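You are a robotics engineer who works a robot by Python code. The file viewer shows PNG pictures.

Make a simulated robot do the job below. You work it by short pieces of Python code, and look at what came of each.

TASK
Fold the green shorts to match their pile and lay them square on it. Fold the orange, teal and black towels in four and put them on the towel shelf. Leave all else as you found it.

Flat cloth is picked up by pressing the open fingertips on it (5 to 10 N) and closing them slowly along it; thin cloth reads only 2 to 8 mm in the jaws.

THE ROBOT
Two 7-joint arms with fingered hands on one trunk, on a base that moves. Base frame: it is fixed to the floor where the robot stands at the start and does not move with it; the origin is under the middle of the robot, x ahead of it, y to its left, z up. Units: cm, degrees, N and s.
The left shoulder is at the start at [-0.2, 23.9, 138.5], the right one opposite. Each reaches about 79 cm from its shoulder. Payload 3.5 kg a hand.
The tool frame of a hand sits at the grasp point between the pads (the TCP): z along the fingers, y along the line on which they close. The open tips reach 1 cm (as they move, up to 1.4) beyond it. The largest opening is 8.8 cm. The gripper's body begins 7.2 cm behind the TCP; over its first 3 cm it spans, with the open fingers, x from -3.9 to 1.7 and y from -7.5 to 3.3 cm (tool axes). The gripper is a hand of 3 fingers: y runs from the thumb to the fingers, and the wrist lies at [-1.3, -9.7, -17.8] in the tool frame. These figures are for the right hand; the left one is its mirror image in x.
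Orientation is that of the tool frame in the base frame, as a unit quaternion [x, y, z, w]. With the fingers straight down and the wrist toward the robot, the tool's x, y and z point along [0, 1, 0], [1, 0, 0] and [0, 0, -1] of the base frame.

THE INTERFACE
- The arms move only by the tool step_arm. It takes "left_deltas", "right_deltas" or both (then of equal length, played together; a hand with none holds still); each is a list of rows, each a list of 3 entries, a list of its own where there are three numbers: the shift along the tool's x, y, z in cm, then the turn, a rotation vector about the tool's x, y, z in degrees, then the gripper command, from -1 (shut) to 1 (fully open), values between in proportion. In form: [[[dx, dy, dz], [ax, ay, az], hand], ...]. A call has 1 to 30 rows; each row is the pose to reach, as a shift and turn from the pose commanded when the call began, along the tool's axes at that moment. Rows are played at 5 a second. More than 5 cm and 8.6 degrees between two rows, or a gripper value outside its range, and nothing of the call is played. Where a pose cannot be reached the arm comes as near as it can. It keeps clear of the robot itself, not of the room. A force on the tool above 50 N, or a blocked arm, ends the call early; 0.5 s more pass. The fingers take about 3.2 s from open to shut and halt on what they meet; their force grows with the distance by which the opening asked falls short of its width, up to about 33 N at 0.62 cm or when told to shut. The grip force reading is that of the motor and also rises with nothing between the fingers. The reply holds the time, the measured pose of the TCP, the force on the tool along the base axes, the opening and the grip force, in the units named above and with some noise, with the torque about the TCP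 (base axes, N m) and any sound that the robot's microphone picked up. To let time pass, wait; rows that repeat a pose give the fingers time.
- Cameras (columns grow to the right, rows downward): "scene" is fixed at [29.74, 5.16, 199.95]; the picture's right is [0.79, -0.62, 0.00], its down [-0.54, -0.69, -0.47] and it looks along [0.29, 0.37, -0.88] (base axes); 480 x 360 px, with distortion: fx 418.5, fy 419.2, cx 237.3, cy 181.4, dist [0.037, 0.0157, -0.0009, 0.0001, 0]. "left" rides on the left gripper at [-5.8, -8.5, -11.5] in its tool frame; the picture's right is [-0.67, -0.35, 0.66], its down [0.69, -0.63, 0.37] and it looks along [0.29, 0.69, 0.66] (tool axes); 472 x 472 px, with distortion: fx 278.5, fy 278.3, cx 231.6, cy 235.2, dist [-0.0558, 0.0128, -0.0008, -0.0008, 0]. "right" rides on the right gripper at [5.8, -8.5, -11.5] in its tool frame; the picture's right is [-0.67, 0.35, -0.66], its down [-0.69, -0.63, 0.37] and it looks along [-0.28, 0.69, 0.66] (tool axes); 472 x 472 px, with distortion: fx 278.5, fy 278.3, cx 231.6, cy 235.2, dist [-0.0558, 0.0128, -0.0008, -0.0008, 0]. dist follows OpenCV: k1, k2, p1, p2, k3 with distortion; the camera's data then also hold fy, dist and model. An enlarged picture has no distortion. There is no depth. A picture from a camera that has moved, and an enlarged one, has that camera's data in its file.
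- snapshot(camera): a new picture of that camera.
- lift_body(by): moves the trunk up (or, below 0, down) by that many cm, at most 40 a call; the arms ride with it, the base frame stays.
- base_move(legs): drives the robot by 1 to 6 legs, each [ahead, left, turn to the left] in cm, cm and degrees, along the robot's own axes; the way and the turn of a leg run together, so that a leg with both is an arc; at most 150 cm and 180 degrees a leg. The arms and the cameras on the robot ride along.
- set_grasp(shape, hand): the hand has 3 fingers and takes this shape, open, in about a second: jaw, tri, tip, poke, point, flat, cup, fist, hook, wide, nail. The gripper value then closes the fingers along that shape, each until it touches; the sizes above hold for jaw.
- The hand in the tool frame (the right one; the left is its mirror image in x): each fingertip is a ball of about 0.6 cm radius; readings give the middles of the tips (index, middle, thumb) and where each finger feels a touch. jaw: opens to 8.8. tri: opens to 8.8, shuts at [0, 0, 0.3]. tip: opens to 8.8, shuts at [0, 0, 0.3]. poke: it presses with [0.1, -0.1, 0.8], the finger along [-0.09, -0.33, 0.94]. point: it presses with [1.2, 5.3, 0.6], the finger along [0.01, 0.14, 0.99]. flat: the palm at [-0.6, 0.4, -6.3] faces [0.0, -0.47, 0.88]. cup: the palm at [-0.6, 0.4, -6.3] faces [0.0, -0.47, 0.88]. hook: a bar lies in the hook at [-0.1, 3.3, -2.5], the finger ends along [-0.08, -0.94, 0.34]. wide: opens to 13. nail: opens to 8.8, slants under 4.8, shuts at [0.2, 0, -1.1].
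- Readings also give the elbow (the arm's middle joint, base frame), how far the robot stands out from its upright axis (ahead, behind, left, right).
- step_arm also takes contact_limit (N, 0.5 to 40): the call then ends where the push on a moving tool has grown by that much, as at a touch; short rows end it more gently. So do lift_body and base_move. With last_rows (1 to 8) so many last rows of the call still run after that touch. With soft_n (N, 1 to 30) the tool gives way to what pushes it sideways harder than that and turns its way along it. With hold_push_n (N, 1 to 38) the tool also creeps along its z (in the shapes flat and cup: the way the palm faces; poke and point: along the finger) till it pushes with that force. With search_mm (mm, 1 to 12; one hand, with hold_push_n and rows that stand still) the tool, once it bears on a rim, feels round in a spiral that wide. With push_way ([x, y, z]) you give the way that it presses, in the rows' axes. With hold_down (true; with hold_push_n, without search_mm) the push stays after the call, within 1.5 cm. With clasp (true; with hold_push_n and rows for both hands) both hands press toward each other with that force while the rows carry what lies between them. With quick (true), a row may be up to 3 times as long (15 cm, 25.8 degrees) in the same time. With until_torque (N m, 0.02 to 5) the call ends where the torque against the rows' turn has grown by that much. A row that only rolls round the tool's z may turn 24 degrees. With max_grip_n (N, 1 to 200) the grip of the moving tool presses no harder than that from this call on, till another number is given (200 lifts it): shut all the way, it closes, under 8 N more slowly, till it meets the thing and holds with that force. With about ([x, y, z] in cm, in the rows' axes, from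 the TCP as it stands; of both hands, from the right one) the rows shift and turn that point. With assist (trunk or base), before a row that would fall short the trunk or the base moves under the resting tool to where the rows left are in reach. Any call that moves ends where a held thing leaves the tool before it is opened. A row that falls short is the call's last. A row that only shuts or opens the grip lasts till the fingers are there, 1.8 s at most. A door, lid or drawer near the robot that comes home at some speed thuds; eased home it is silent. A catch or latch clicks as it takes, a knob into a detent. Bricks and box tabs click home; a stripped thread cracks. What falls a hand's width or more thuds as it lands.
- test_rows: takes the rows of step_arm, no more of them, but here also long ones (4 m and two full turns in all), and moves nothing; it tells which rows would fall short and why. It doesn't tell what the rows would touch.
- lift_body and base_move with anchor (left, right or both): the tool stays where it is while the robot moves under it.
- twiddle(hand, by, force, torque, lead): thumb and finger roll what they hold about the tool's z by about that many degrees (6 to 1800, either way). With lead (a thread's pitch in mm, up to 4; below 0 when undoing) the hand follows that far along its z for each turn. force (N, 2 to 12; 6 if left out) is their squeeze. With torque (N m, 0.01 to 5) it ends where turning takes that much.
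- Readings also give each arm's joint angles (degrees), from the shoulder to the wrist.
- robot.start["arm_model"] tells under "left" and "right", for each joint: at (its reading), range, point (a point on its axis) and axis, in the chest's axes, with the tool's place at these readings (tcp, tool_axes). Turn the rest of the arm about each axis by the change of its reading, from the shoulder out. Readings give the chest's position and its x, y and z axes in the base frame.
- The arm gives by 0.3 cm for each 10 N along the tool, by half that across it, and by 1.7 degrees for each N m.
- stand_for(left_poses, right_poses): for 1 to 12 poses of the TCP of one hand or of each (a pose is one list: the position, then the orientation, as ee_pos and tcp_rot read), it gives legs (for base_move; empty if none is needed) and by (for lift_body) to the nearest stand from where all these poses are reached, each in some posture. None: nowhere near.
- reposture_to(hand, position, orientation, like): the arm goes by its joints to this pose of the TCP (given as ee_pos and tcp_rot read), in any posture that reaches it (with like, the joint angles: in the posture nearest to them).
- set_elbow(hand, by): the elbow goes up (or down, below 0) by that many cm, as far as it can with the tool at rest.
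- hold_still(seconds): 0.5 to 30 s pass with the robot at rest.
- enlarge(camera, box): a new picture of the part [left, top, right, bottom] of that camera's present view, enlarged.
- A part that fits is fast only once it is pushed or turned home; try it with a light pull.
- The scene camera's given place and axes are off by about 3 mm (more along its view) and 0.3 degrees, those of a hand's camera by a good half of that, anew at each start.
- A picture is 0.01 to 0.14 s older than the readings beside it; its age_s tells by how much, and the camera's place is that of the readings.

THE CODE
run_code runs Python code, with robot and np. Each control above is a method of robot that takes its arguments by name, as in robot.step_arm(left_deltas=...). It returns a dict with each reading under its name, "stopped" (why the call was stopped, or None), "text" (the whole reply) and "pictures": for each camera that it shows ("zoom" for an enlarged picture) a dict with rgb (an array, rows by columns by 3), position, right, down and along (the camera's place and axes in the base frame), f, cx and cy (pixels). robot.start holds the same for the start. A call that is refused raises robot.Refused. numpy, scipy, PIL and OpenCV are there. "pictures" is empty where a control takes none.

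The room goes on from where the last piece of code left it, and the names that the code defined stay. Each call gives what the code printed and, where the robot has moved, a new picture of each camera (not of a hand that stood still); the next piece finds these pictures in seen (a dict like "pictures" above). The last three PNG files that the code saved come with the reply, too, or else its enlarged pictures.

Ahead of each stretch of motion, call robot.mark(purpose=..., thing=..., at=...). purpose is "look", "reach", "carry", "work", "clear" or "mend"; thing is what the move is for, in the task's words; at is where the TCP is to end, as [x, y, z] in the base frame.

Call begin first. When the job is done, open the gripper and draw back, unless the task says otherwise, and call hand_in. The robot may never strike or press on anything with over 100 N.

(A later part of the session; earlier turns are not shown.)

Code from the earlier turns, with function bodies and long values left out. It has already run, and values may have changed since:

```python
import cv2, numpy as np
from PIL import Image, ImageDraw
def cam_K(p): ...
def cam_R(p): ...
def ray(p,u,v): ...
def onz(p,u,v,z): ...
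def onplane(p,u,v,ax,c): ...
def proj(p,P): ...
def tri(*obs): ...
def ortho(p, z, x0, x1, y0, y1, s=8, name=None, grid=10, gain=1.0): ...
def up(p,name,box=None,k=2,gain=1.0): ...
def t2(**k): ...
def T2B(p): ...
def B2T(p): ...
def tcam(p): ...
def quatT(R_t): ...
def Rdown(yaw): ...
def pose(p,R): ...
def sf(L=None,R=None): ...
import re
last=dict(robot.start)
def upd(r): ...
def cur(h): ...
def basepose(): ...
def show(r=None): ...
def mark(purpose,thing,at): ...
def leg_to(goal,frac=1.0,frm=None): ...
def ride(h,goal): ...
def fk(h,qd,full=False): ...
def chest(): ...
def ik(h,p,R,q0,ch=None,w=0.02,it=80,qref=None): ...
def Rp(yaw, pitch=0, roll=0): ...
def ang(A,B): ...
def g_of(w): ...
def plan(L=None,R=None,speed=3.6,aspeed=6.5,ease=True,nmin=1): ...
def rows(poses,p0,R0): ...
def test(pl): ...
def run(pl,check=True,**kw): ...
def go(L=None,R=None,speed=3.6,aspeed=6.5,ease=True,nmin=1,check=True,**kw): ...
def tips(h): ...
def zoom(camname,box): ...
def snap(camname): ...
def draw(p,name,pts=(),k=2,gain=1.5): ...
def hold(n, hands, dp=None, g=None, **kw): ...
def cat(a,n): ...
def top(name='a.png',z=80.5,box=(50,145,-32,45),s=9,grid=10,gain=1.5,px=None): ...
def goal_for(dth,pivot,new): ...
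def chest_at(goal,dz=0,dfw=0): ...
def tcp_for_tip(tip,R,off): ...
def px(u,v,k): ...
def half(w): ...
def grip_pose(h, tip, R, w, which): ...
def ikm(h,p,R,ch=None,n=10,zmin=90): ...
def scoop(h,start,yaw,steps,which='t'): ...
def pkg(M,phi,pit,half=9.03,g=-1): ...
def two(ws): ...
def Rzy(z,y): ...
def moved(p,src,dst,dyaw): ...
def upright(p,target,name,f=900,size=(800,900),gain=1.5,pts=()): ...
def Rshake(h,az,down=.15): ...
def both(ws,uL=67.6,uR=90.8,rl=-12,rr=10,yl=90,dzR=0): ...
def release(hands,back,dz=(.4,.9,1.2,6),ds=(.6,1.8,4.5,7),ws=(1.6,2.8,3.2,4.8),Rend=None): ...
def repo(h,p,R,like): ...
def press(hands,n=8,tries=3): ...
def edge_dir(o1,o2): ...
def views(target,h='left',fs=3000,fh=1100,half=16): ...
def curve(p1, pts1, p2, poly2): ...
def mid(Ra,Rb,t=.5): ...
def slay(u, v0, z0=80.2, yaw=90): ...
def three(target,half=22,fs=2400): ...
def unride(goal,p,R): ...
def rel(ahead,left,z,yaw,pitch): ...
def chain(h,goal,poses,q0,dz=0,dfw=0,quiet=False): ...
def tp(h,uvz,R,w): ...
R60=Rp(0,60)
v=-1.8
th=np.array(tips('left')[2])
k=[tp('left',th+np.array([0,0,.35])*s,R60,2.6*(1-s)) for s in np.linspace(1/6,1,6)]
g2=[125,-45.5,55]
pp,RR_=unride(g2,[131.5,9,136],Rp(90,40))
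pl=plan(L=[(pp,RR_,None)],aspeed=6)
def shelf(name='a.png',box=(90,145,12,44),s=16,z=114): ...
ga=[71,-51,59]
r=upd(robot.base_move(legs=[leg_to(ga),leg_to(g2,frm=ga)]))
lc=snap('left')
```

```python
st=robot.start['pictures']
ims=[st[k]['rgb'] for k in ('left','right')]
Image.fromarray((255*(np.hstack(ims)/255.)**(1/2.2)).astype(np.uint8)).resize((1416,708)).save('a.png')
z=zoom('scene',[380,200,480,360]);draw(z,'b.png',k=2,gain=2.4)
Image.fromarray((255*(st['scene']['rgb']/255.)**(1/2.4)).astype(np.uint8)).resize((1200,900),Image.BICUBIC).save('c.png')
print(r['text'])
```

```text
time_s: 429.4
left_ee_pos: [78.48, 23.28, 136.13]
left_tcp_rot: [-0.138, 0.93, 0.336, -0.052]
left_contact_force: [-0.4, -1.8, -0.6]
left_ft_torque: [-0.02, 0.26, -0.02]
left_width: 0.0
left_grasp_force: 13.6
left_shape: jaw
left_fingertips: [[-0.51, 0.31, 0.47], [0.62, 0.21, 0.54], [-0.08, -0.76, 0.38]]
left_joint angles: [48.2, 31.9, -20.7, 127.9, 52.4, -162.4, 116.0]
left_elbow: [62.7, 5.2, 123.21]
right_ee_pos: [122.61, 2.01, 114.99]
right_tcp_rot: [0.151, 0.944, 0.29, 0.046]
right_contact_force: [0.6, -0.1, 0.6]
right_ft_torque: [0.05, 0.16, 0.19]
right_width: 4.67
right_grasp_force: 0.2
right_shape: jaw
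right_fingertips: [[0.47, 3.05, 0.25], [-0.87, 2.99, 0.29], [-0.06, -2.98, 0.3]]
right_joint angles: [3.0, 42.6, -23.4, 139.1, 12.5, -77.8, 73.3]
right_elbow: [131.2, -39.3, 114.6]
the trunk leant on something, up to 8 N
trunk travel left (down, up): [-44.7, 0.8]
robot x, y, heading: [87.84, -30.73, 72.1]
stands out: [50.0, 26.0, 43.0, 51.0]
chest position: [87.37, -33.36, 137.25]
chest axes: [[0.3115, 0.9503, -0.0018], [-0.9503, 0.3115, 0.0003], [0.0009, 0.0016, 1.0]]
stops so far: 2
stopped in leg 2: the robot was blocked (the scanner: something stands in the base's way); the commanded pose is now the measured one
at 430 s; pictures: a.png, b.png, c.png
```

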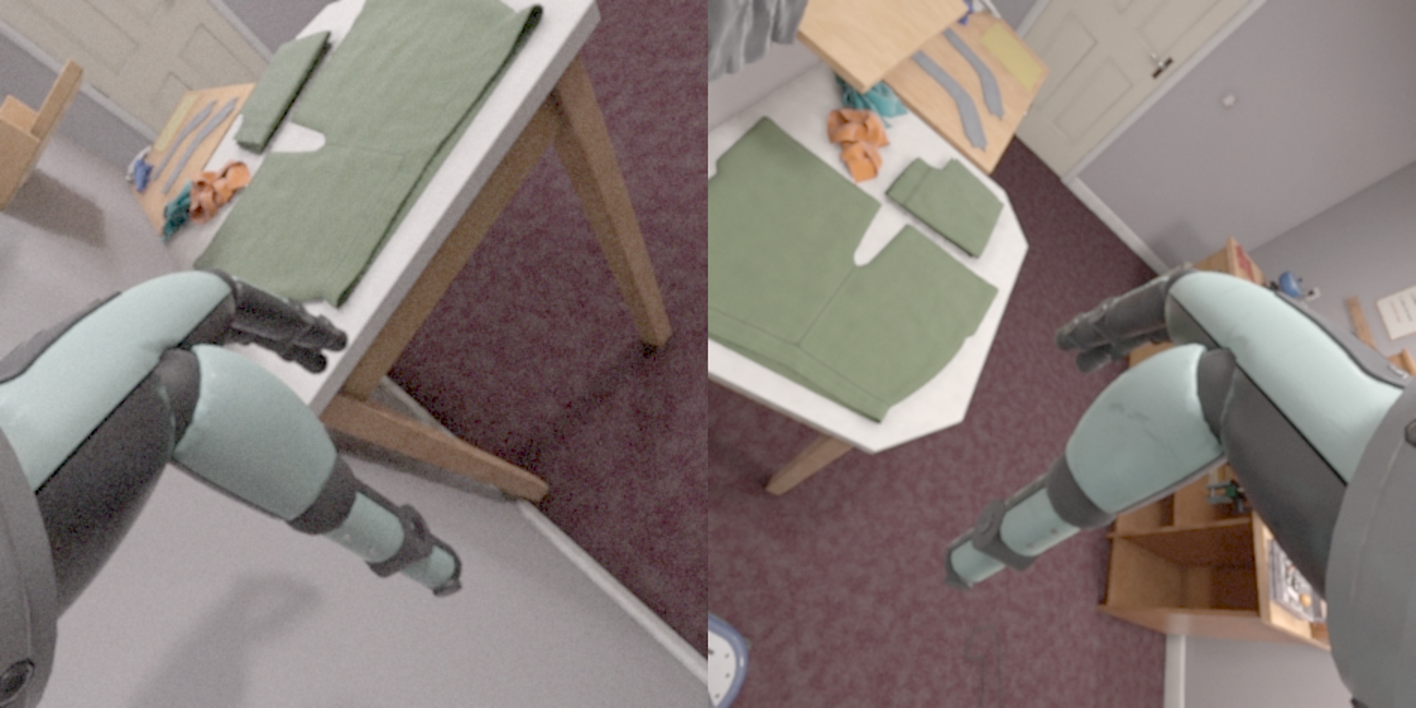

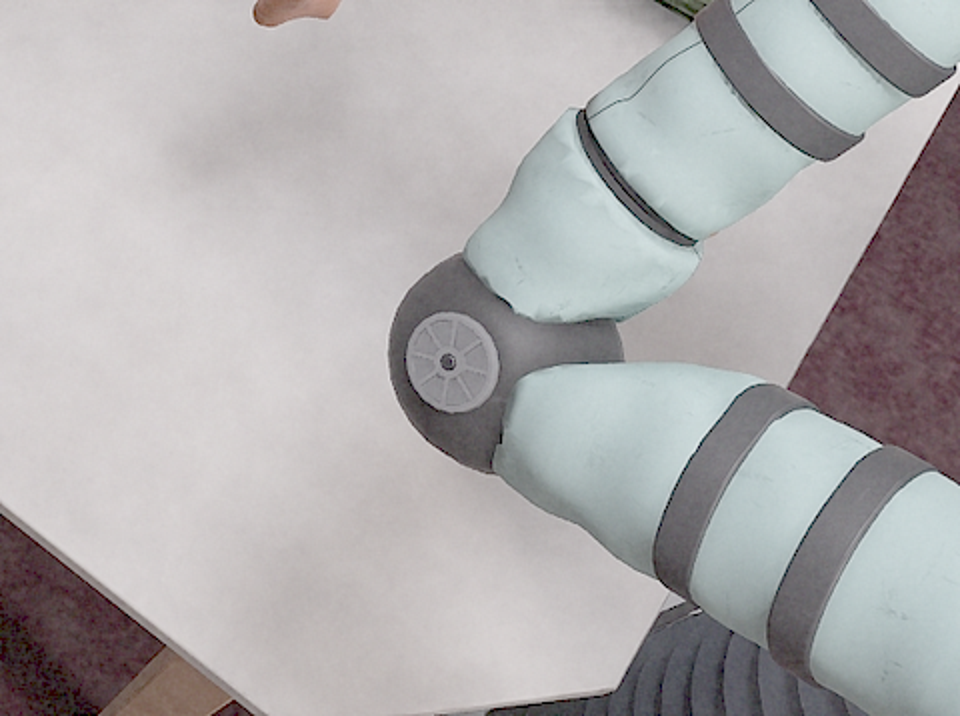

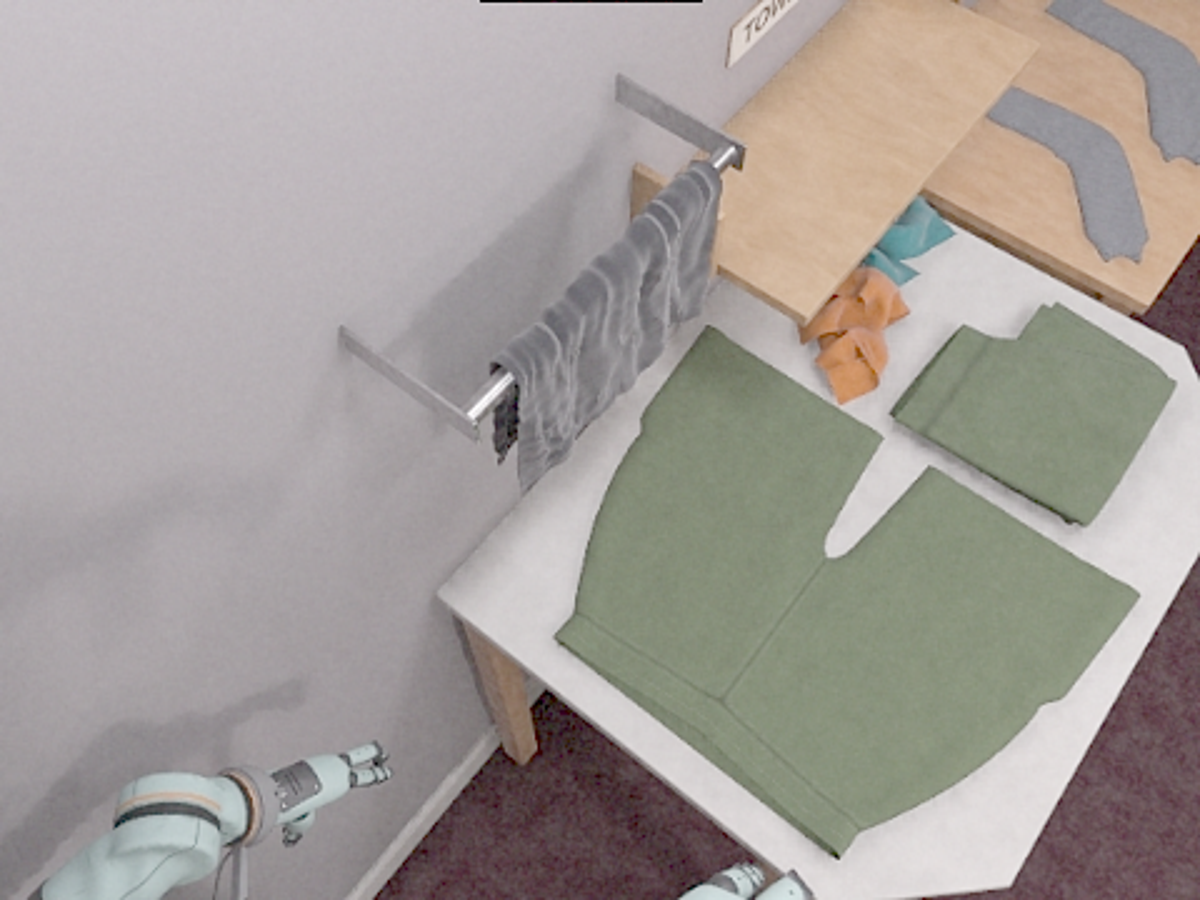

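```python
rs=tcam(st['right'])
for q in ((1100,605),(1165,633),(1112,535),(1160,275),(1065,180)):
    print(q,onz(rs,(q[0]-708)/1.5,q[1]/1.5,0).round(0))
print('blue',onz(rs,(745-708)/1.5,660/1.5,25).round(0), T2B(onz(rs,(745-708)/1.5,660/1.5,25)).round(0))
print([k for k in robot.start.keys()])
print(robot.start['text'][:1500])
def sfs(L=None,R=None):
    t=sf(L,R)
    m=re.search(r'legs: (\[.*\])\nby: (\S+)',t)
    if not m: return t
    legs=eval(m.group(1));b=basepose().copy()
    for a,l,tn in legs:
        h=np.radians(b[2]);b[0]+=a*np.cos(h)-l*np.sin(h);b[1]+=a*np.sin(h)+l*np.cos(h);b[2]+=tn
    return b.round(1),m.group(2)
for u in (102,117,131.5):
    for pit in (35,50):
        print(u,pit,sfs(L=[([u,37,125],Rp(90,pit)),([u,18,136],Rp(90,pit)),([u,24,116],Rp(90,35))]))
print('high',sfs(L=[([110,30,165],Rp(90,70))],R=[([125,30,165],Rp(90,70))]))
print('high',sfs(L=[([100,22,165],Rp(90,70))],R=[([125,22,165],Rp(90,70))]))
```

```text
(1100, 605) [  58. -159.    0.]
(1165, 633) [  56. -211.    0.]
(1112, 535) [  92. -162.    0.]
(1160, 275) [ 328. -191.    0.]
(1065, 180) [332. -72.   0.]
blue [ 16. -20.  25.] [ 20. -16.  25.]
['stopped', 'text', 'time_s', 'left_ee_pos', 'left_tcp_rot', 'left_contact_force', 'left_ft_torque', 'left_width', 'left_grasp_force', 'left_shape', 'left_fingertips', 'left_joint angles', 'left_elbow', 'right_ee_pos', 'right_tcp_rot', 'right_contact_force', 'right_ft_torque', 'right_width', 'right_grasp_force', 'right_shape', 'right_fingertips', 'right_joint angles', 'right_elbow', 'trunk travel left (down, up)', 'robot x, y, heading', 'stands out', 'chest position', 'chest axes', 'pictures', 'arm_model']
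time_s: 0.0
left_ee_pos: [21.88, 34.1, 98.26]
left_tcp_rot: [0.707, 0.707, 0.0, 0.0]
left_contact_force: [0.0, 0.0, 0.0]
left_ft_torque: [0.0, 0.0, 0.0]
left_width: 8.76
left_grasp_force: 0.1
left_shape: jaw
left_fingertips: [[-0.56, 4.88, 0.05], [0.86, 4.98, 0.3], [0.0, -5.09, 0.11]]
left_joint angles: [-37.5, 16.7, 10.0, 134.9, 46.8, -73.8, 15.2]
left_elbow: [-16.3, 31.7, 114.1]
right_ee_pos: [33.93, 4.61, 147.7]
right_tcp_rot: [0.707, 0.707, 0.002, 0.001]
right_contact_force: [0.0, 0.0, 0.0]
right_ft_torque: [0.0, 0.0, 0.0]
right_width: 8.76
right_grasp_force: 0.2
right_shape: jaw
right_fingertips: [[0.55, 4.89, 0.2], [-0.99, 4.94, 0.27], [0.0, -4.99, 0.1]]
right_joint angles: [127.9, 37.8, -69.0, 101.0, 136.4, -119.7, 132.8]
right_elbow: [24.9, -25.3, 161.4]
trunk travel left (down, up): [-45.5, 0.0]
robot x, y, heading: [-0.24, 0.21, -0.1]
stands out: [40.0, 23.0, 41.0, 31.0]
chest position: [-2.95, 0.13, 137.97]
chest axes: [[1.0, 0.0, -0.0004], [0.0, 1.0, -0.001], [0.0004, 0.001, 1.0]]
102 35 (array([103. , -38.5,  58.9]), '-30.0')
102 50 (array([ 88.8, -47.4,  28.9]), '-20.0')
117 35 (array([ 88.8, -47.4,  -1.1]), '0.0')
117 50 (array([ 88.8, -47.4,  -1.1]), '0.0')
131.5 35 (array([142.8, -45. ,  43.9]), '0.0')
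131.5 50 (array([109.4, -42.3,  28.9]), '-30.0')
high legs: None
by: None
high (array([115.8, -46.2,  88.9]), '0.0')
at 430 s; pictures: scene
```

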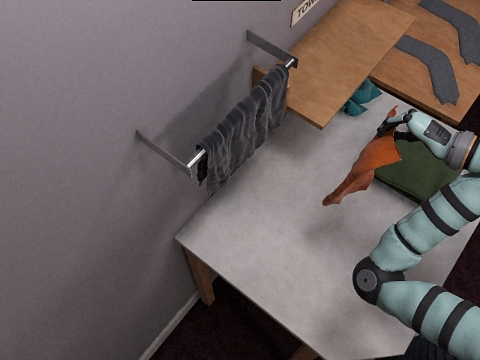

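```python
qc=last['left_joint angles']
for g2 in ([135,-55,30],[128,-54,20],[140,-54,40]):
    print(g2);chain('left',g2,[([131.5,12,136],Rp(90,45)),([131.5,29,136],Rp(90,45)),([131.5,38,125],Rp(90,45)),([131.5,25,116],Rp(90,38)),([131.5,17,121],Rp(90,38))],[45,30,-10,125,25,-135,80])
    print(unride(g2,[131.5,10,136],Rp(90,45))[0].round(1), ride('left',g2).round(1), ride('right',g2).round(1))
```

```text
[135, -55, 30]
   [131.5  12.  136. ] [  -1.   48.   43.  136.   36. -112.   71.] 0.0 0.0 el [114. -13. 118.]
   [131.5  29.  136. ] [  5.  62.  36.  95.  25. -76.  61.] 0.0 0.0 el [115.  -8. 125.]
   [131.5  38.  125. ] [ 14.  61.  21.  63.   6. -44.  63.] 0.0 0.0 el [118.  -7. 125.]
   [131.5  25.  116. ] [ -7.  45.  28.  98.   8. -64.  72.] 0.0 0.0 el [112. -15. 117.]
   [131.5  17.  121. ] [-12.  40.  33. 120.  17. -83.  72.] 0.0 0.0 el [111. -18. 116.]
[ 44.    5.2 136. ] [164.3  -8.7 136.1] [182.7 -54.  115. ]
[128, -54, 20]
   [131.5  12.  136. ] [  -1.   45.   46.  139.   34. -122.   74.] 0.0 0.0 el [115.  -9. 118.]
   [131.5  29.  136. ] [ -3.  61.  44. 100.  24. -83.  66.] 0.0 0.0 el [113.  -5. 124.]
   [131.5  38.  125. ] [  1.  61.  31.  71.   5. -52.  70.] 0.0 0.0 el [115.  -5. 124.]
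   [131.5  25.  116. ] [-13.  42.  34. 102.   6. -71.  76.] 0.0 0.0 el [110. -13. 116.]
   [131.5  17.  121. ] [-15.  36.  37. 124.  14. -91.  75.] 0.0 0.0 el [110. -15. 115.]
[ 41.   2. 136.] [164.9 -13.4 136.1] [175.2 -61.3 115. ]
[140, -54, 40]
   [131.5  12.  136. ] [   3.   49.   35.  134.   37. -108.   70.] 0.0 0.0 el [114. -14. 119.]
   [131.5  29.  136. ] [ 15.  62.  24.  93.  26. -72.  60.] 0.0 0.0 el [115.  -9. 126.]
   [131.5  38.  125. ] [ 25.  59.  11.  60.   6. -40.  60.] 0.0 0.0 el [120.  -8. 126.]
   [131.5  25.  116. ] [ -0.  47.  18.  95.   9. -61.  70.] 0.0 0.0 el [113. -16. 118.]
   [131.5  17.  121. ] [ -8.  44.  25. 119.  18. -80.  71.] 0.0 0.0 el [111. -19. 117.]
[ 49.7   7.8 136. ] [160.8  -3.3 136.1] [186.9 -44.7 115. ]
at 430 s; pictures: none, as the robot has not moved
```

```python
def drive(*goals,**kw):
    legs=[];frm=None
    for g in goals: legs.append(leg_to(g,frm=frm));frm=g
    r=upd(robot.base_move(legs=legs,**kw));show(r)
    for l in r['text'].split('\n'):
        if not re.match(r'(left_|right_|time_s|trunk travel|robot x|stands out|chest )',l): print('>',l)
    return r
mark('carry','orange towel',[131.5,10,136])
g2=[130,-55,22]
r=drive([77,-57,59],[100,-58,42],g2)
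pl=plan(L=[([131.5,10,136],Rp(90,45),None)],aspeed=6);print(test(pl))
if not r.get('stopped'):
    r=run(pl);show(r)
shelf();lc=snap('left');draw(lc,'b.png')
```

```text
L p [165.48 -14.57 136.09] z [ 0.35  0.53 -0.77] y [0.43 0.64 0.64] w 0.0 gf 14.3 F [-1.4  -0.29 -0.1 ] q [  48   32  -21  128   52 -163  116] el [141. -14. 123.]
R p [176.72 -62.24 114.91] z [ 0.52  0.2  -0.83] y [0.77 0.29 0.56] w 4.67 gf 0.1 F [0.18 0.78 0.6 ] q [  3  43 -23 139  12 -78  73] el [150. -95. 115.]
t 435.1 base [129.64 -55.63  20.7 ] chest [127.1  -57.13 137.26] cx [ 0.93  0.36 -0.  ] trunk [-44.7, 0.8]
> stops so far: 2
left hand would fall short: row 7, 8, 9, 10 (row 7: joint 4, 6 at its end (1 is at the shoulder); short by 3.7 cm and 3.0 degrees; another posture of the arm reaches the last pose; with assist the robot looks for a place from which the rows are in reach)
Traceback (most recent call last):
  File "code151", line 13, in <module>
    r=run(pl);show(r)
  File "code14", line 44, in run
    if 'every row is in reach' not in t: raise RuntimeError('NOT RUN: '+t)
                                         ^^^^^^^^^^^^^^^^^^^^^^^^^^^^^^^^^
RuntimeError: NOT RUN: left hand would fall short: row 7, 8, 9, 10 (row 7: joint 4, 6 at its end (1 is at the shoulder); short by 3.7 cm and 3.0 degrees; another posture of the arm reaches the last pose; with assist the robot looks for a place from which the rows are in reach)
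at 436 s; pictures: scene, right, left
```

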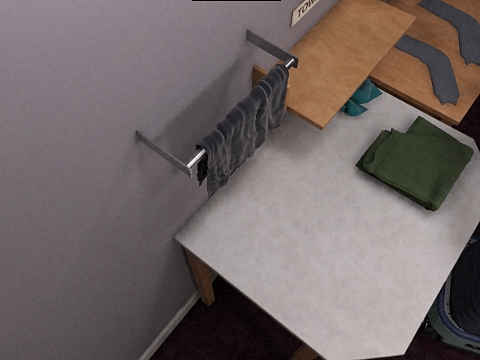

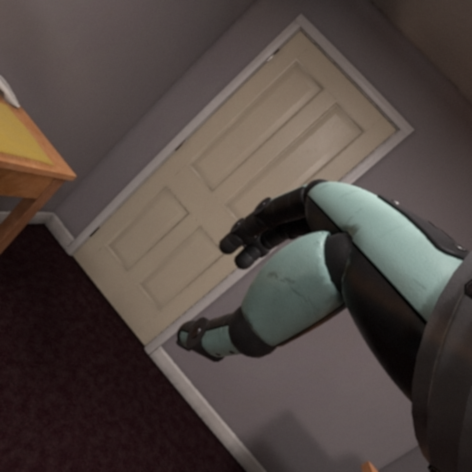

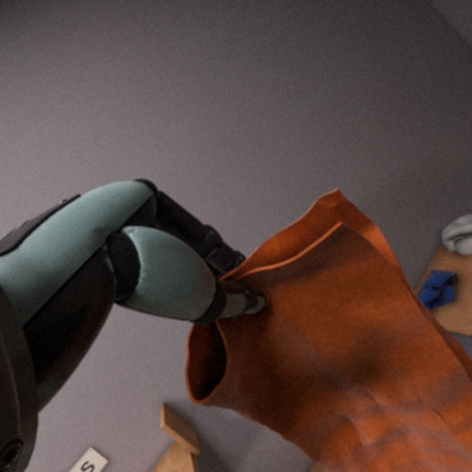

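```python
u0=131.5
def shelfpath(u,yaw=90,v0=23.3,z0=113.2,L=25):
    return [([u,v0+6.2,z0+L-2.2],Rp(yaw,48),None),([u,v0+9.5,z0+L-5.2],Rp(yaw,46),None),([u,v0+14.2,z0+L-11],Rp(yaw,42),None)]
for v1,pit in ((14,50),(15,60),(13,65)):
    A=[([152,4,136],Rp(72,pit-4),None),([u0+3,v1-1,136],Rp(88,pit),None),([u0,v1+3,136],Rp(90,pit),None)]
    print(v1,pit,test(plan(L=A+shelfpath(u0)+[([u0,32,122.5],Rp(90,40),None),([u0,25,116],Rp(90,38),None),([u0,18,121],Rp(90,38),None)],aspeed=6)))
```

```text
14 50 every row is in reach
15 60 every row is in reach
13 65 every row is in reach
at 439 s; pictures: scene
```

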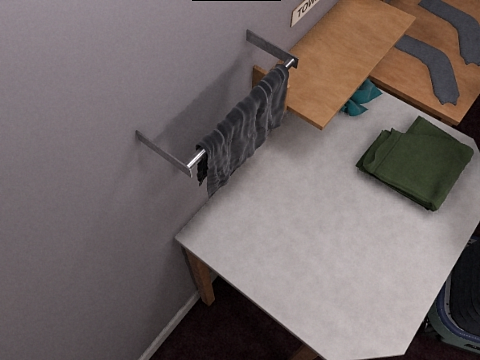

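```python
mark('carry','orange towel',[u0,15,136])
r=go(L=[([152,4,136],Rp(72,46),None),([u0+4,12.5,136],Rp(88,50),None),([u0,15,136],Rp(90,50),None)],aspeed=6,speed=3);show(r)
robot.hold_still(seconds=0.8)
z=zoom('scene',[340,0,480,110]);us=upright(z,[131.5,18,118],'a.png',f=3600,size=(900,800));lc=snap('left');draw(lc,'b.png')
```

```text
> left joints allow a turn about the tool's z of: [260.0, -170.0]
> stops so far: 2
L p [131.23  15.08 136.01] z [-0.    0.76 -0.65] y [-0.    0.65  0.76] w 0.0 gf 14.1 F [-2.    0.67 -1.4 ] q [ -26   64   46  130   32 -105   95] el [105. -10. 127.]
R p [176.37 -62.1  115.04] z [ 0.53  0.2  -0.83] y [0.77 0.29 0.56] w 4.67 gf 0.0 F [1.39 1.11 1.8 ] q [  3  42 -23 139  12 -78  73] el [150. -95. 114.]
t 443.1 base [129.63 -55.63  20.7 ] chest [126.63 -57.01 137.22] cx [ 0.93  0.36 -0.  ] trunk [-44.7, 0.8]
at 444 s; pictures: scene, left, a.png, b.png
```

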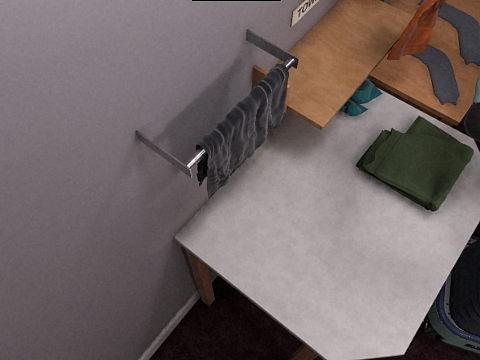

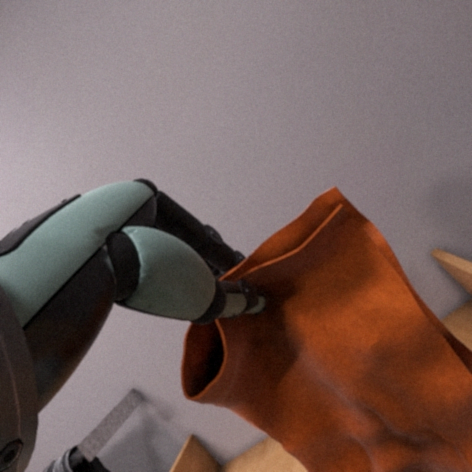

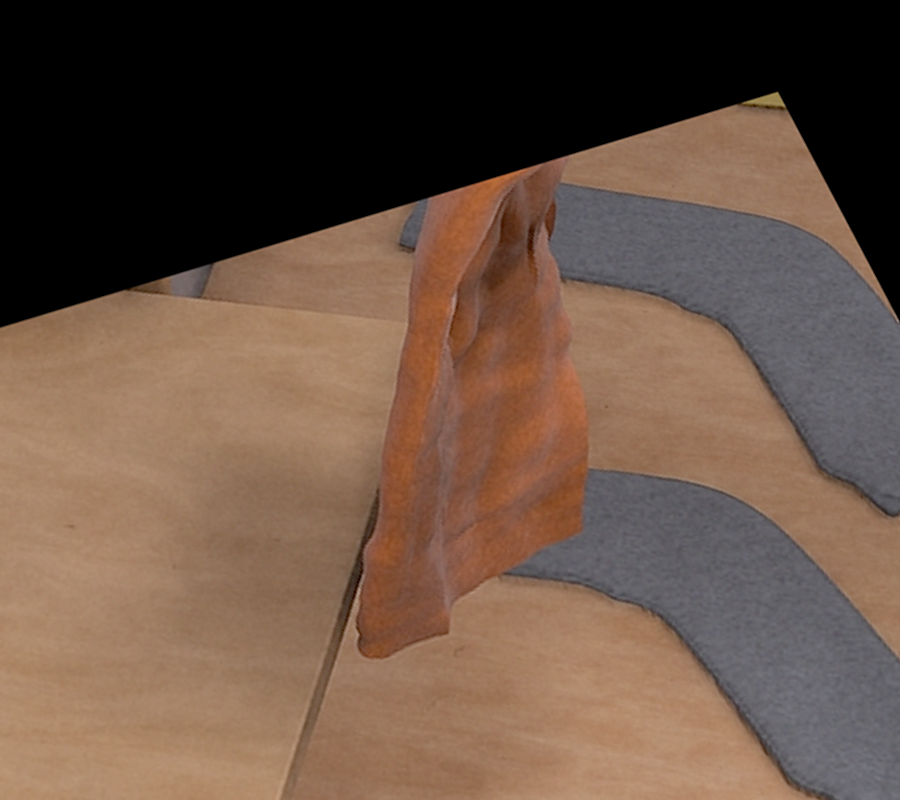

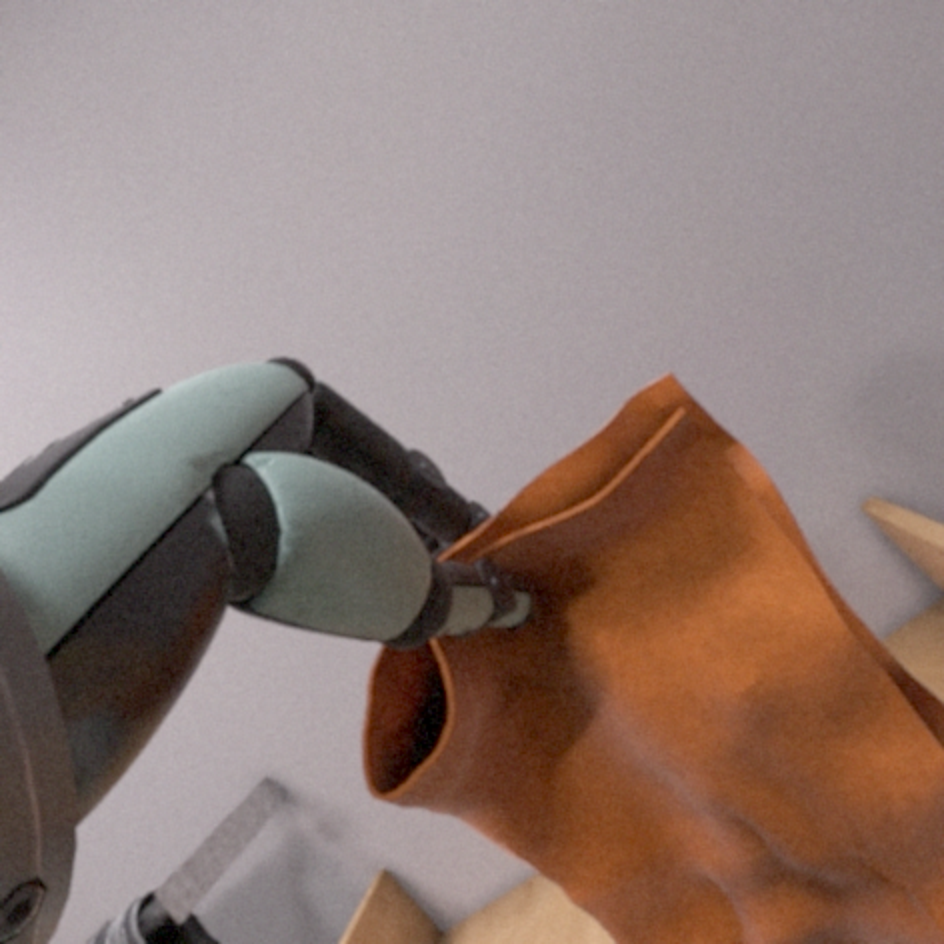

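```python
for q in ((368,655),(448,633),(582,535)): print([onz(us,*q,z).round(1) for z in (110,111,112)])
mark('work','orange towel',[u0,31,134.5])
r=go(L=[([u0,23,136],Rp(90,50),None),([u0,28,135.8],Rp(90,48),None),([u0,31,134.2],Rp(90,47),None)],speed=1.6);show(r)
z=zoom('scene',[320,0,440,90]);us=upright(z,[131.5,27,116],'a.png',f=4200,size=(900,800));lc=snap('left');draw(lc,'b.png')
ortho(z,113.5,115,145,15,44,s=26,name='c.png',grid=5,gain=1.5)
```

```text
[array([126.,  20., 110.]), array([124.9,  19.8, 111. ]), array([123.8,  19.5, 112. ])]
[array([127.7,  17.3, 110. ]), array([126.6,  17.1, 111. ]), array([125.5,  16.9, 112. ])]
[array([134.2,  13.4, 110. ]), array([133. ,  13.2, 111. ]), array([131.9,  13. , 112. ])]
> left joints allow a turn about the tool's z of: [50.0, -120.0]
> stops so far: 2
L p [131.56  30.97 134.21] z [-0.    0.74 -0.68] y [0.   0.68 0.74] w 0.0 gf 14.4 F [-1.71 -0.73 -0.3 ] q [-20  78  34  90  24 -70  89] el [108.  -6. 133.]
R p [176.4  -62.06 115.03] z [ 0.53  0.2  -0.83] y [0.77 0.3  0.56] w 4.67 gf 0.0 F [1.49 1.09 2.  ] q [  3  42 -23 139  13 -78  73] el [150. -95. 114.]
t 447.5 base [129.63 -55.63  20.7 ] chest [126.65 -56.95 137.2 ] cx [ 0.93  0.36 -0.  ] trunk [-44.7, 0.8]
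at 448 s; pictures: scene, left, a.png, b.png, c.png
```

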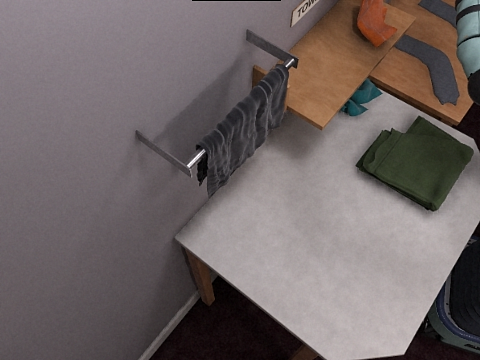

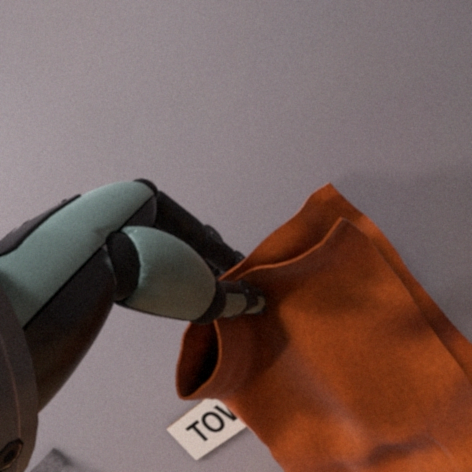

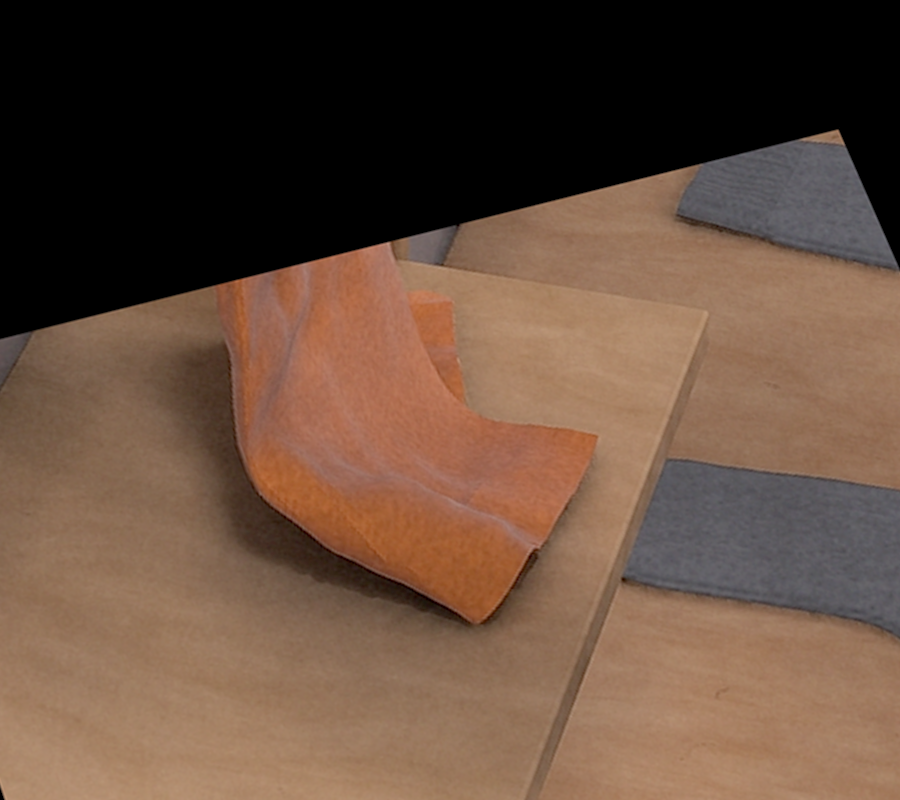

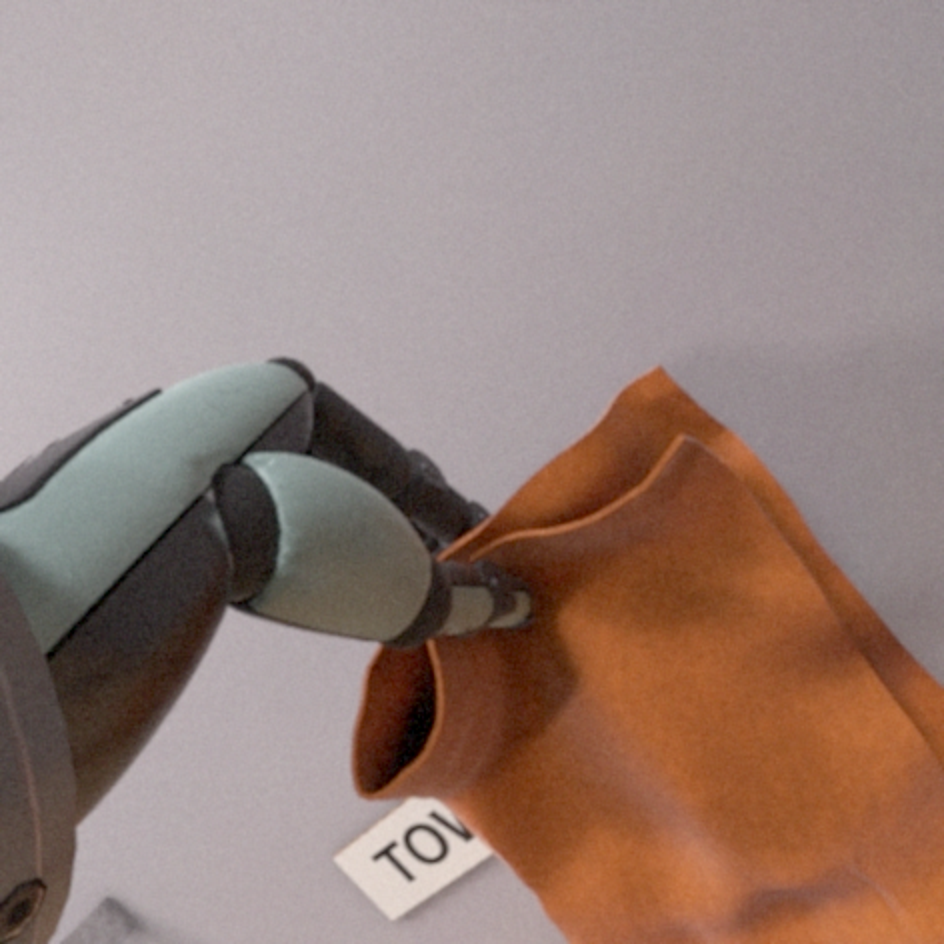

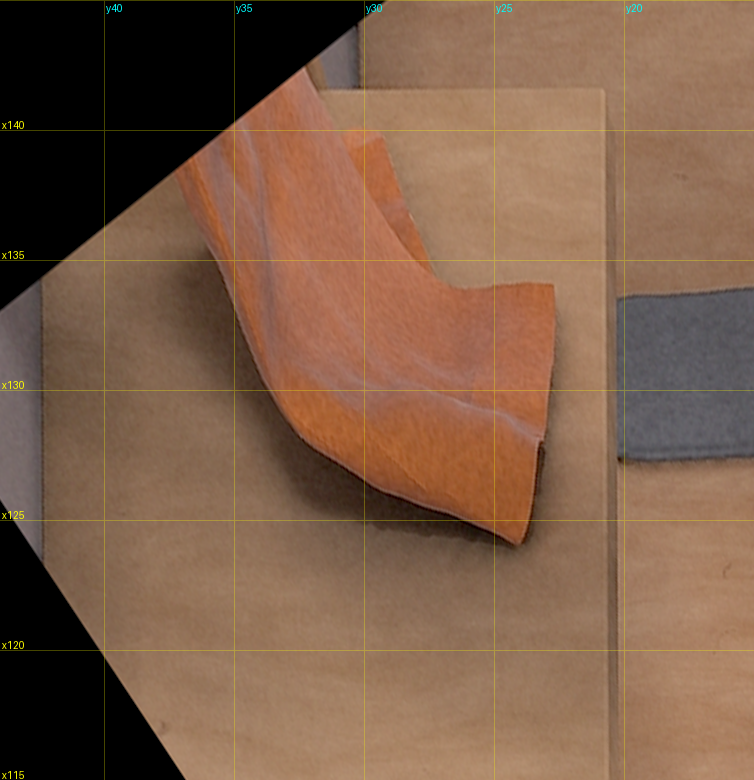

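```python
mark('mend','orange towel',[u0,37.5,129.5])
A=[([u0,27,139],Rp(90,35),None),([u0,19,139],Rp(90,22),None),([u0,16.5,136],Rp(90,18),None)]
Bk=[([u0,17.5,130],Rp(90,18),None),([u0,25,128],Rp(90,20),None),([u0,33,128],Rp(90,22),None),([u0,37.5,129],Rp(90,25),None)]
print(test(plan(L=A+Bk,speed=2)))
r=go(L=A,speed=2);show(r)
robot.hold_still(seconds=0.6)
z=zoom('scene',[340,0,480,110]);us=upright(z,[131.5,18,118],'a.png',f=3600,size=(900,800));lc=snap('left');draw(lc,'b.png')
```

```text
every row is in reach
> left joints allow a turn about the tool's z of: [130.0, -50.0]
> stops so far: 2
L p [131.47  16.45 136.06] z [ 0.    0.3  -0.95] y [0.   0.95 0.3 ] w 0.0 gf 14.7 F [-1.39  0.22  0.6 ] q [ -25   80   55  110   82 -121   98] el [107.  -7. 135.]
R p [176.38 -62.09 115.03] z [ 0.53  0.2  -0.83] y [0.77 0.29 0.56] w 4.67 gf 0.0 F [0.39 1.24 1.6 ] q [  3  42 -23 139  13 -78  73] el [150. -95. 114.]
t 450.1 base [129.63 -55.63  20.7 ] chest [126.65 -56.98 137.2 ] cx [ 0.93  0.36 -0.  ] trunk [-44.7, 0.8]
at 452 s; pictures: scene, left, a.png, b.png
```

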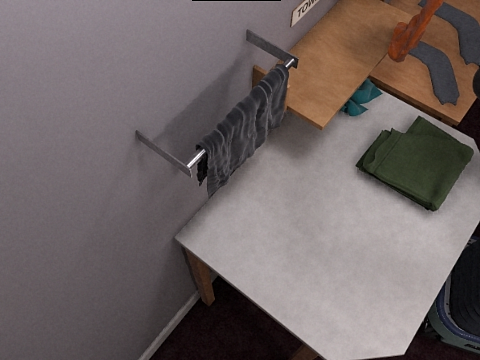

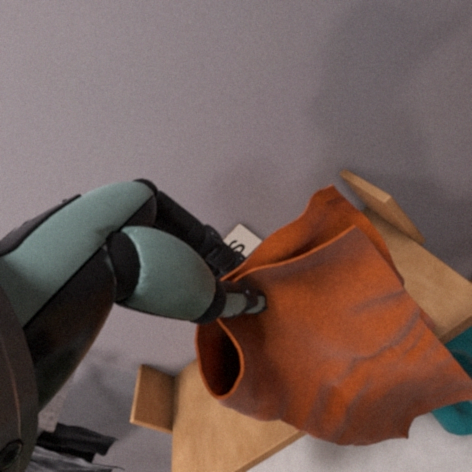

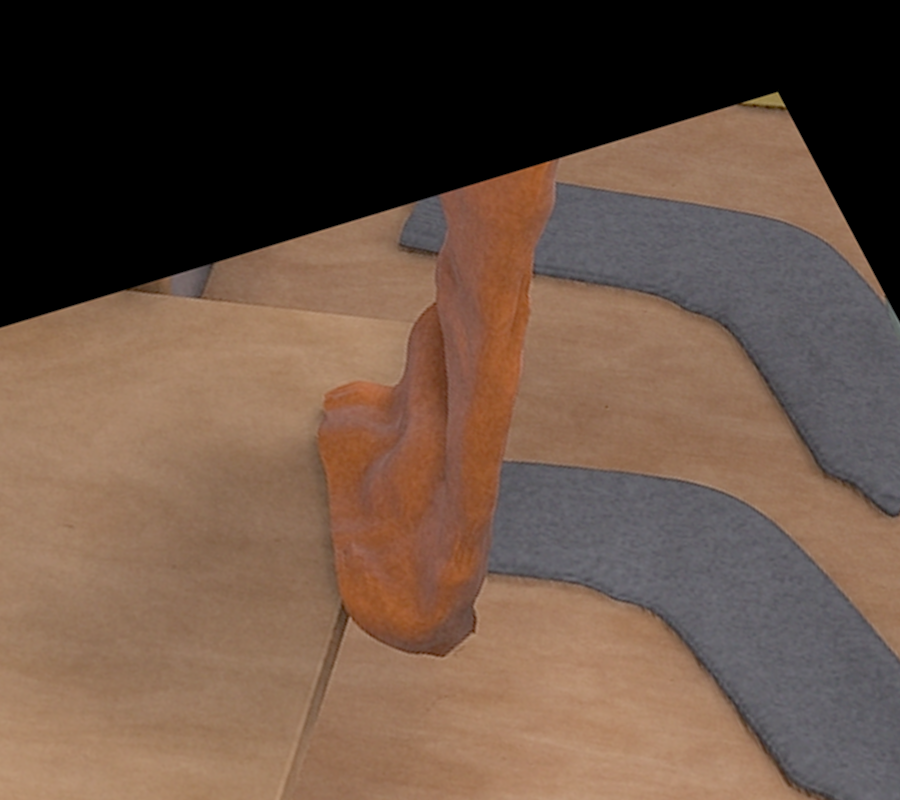

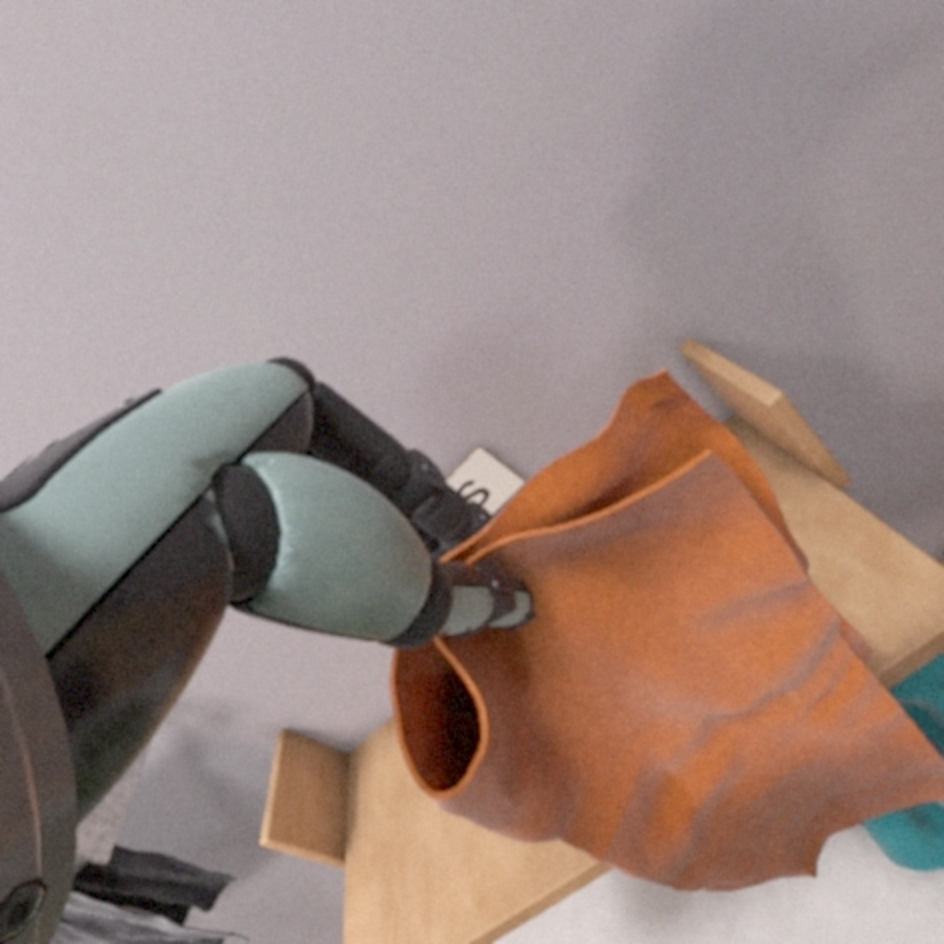

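```python
mark('mend','orange towel',[u0,37.5,129])
Bk=[([u0,15.5,130],Rp(90,18),None),([u0,17.5,127.5],Rp(90,18),None),([u0,25,127.5],Rp(90,20),None),([u0,33,128],Rp(90,22),None),([u0,37.3,128.6],Rp(90,25),None)]
r=go(L=Bk,speed=1.8);show(r)
z=zoom('scene',[320,0,440,90]);us=upright(z,[131.5,27,116],'a.png',f=4200,size=(900,800));lc=snap('left');draw(lc,'b.png')
ortho(z,113.5,115,145,15,44,s=26,name='c.png',grid=5,gain=1.5)
```

```text
> left joints allow a turn about the tool's z of: [50.0, -50.0]
> stops so far: 2
L p [131.48  37.31 128.67] z [-0.    0.42 -0.91] y [-0.    0.91  0.42] w 0.0 gf 14.0 F [-1.96 -0.47 -0.6 ] q [ 11  83  11  55  50 -64  62] el [116.  -4. 135.]
R p [176.43 -62.08 115.03] z [ 0.53  0.2  -0.83] y [0.77 0.29 0.56] w 4.67 gf 0.0 F [0.08 1.21 1.3 ] q [  3  43 -23 139  13 -78  73] el [150. -95. 114.]
t 456.1 base [129.63 -55.63  20.7 ] chest [126.68 -56.92 137.19] cx [ 0.93  0.36 -0.  ] trunk [-44.7, 0.8]
at 456 s; pictures: scene, left, a.png, b.png, c.png
```

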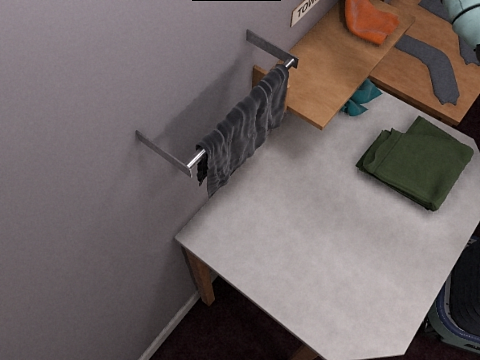

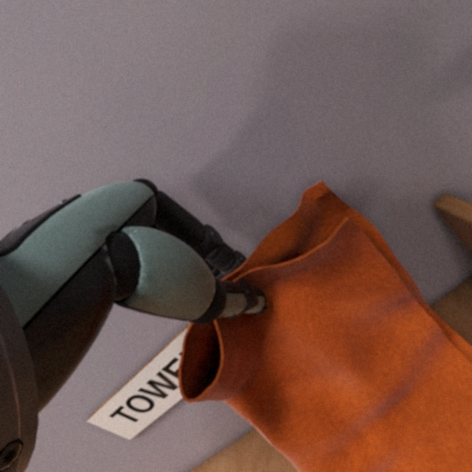

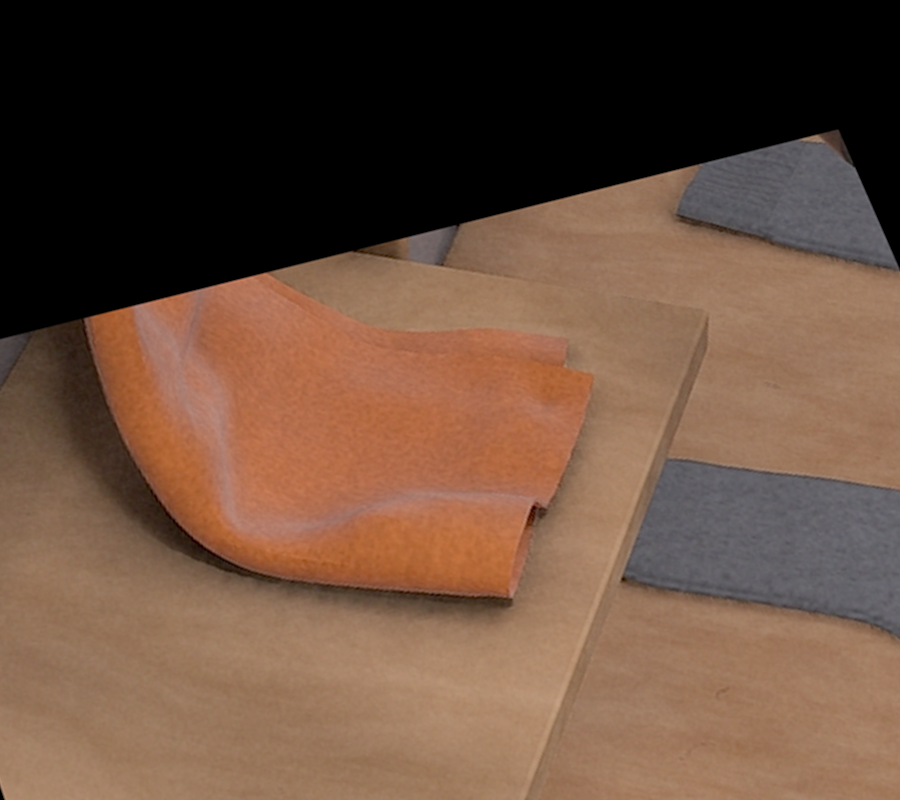

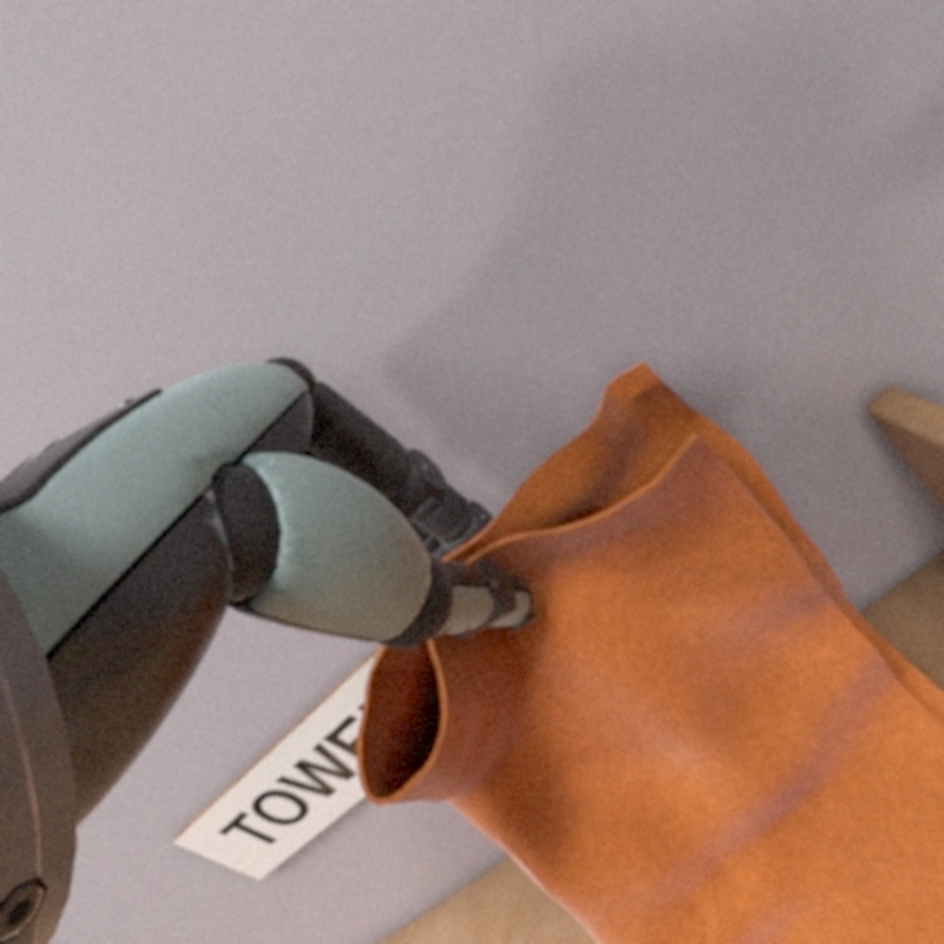

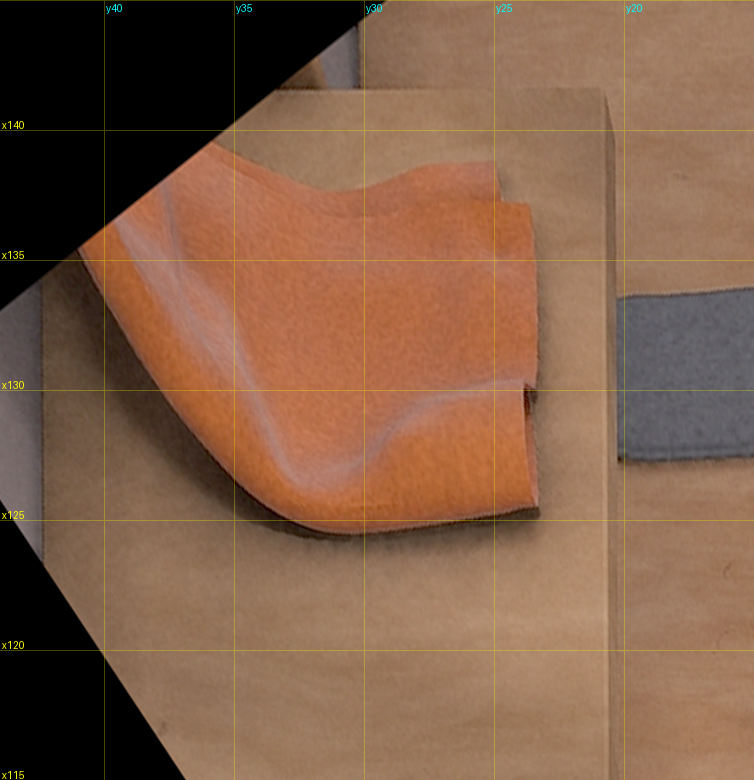

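```python
mark('work','orange towel',[u0,26.4,116.3])
Ck=[([u0,37.8,125.5],Rp(90,30),None),([u0,34.5,123.3],Rp(90,36),None),([u0,29.5,120.2],Rp(90,42),None),([u0,26.4,116.4],Rp(90,46),None)]
r=go(L=Ck,speed=1.6);show(r)
z=zoom('scene',[320,0,440,90]);us=upright(z,[131.5,27,116],'a.png',f=4200,size=(900,800));lc=snap('left');draw(lc,'b.png')
ortho(z,114.5,115,145,15,44,s=26,name='c.png',grid=5,gain=1.5)
```

```text
> left joints allow a turn about the tool's z of: [300.0, -150.0]
> stops so far: 2
L p [131.53  26.48 116.33] z [ 0.    0.72 -0.69] y [-0.01  0.69  0.72] w 0.0 gf 13.8 F [-2.41  0.26  0.1 ] q [-19  58  20  94  -2 -68 103] el [108. -11. 123.]
R p [176.39 -62.09 115.03] z [ 0.53  0.2  -0.83] y [0.77 0.29 0.56] w 4.67 gf 0.0 F [0.54 1.   1.6 ] q [  3  42 -23 139  12 -78  73] el [150. -95. 115.]
t 459.2 base [129.63 -55.63  20.7 ] chest [126.65 -56.98 137.23] cx [ 0.93  0.36 -0.  ] trunk [-44.7, 0.8]
at 459 s; pictures: scene, left, a.png, b.png, c.png
```

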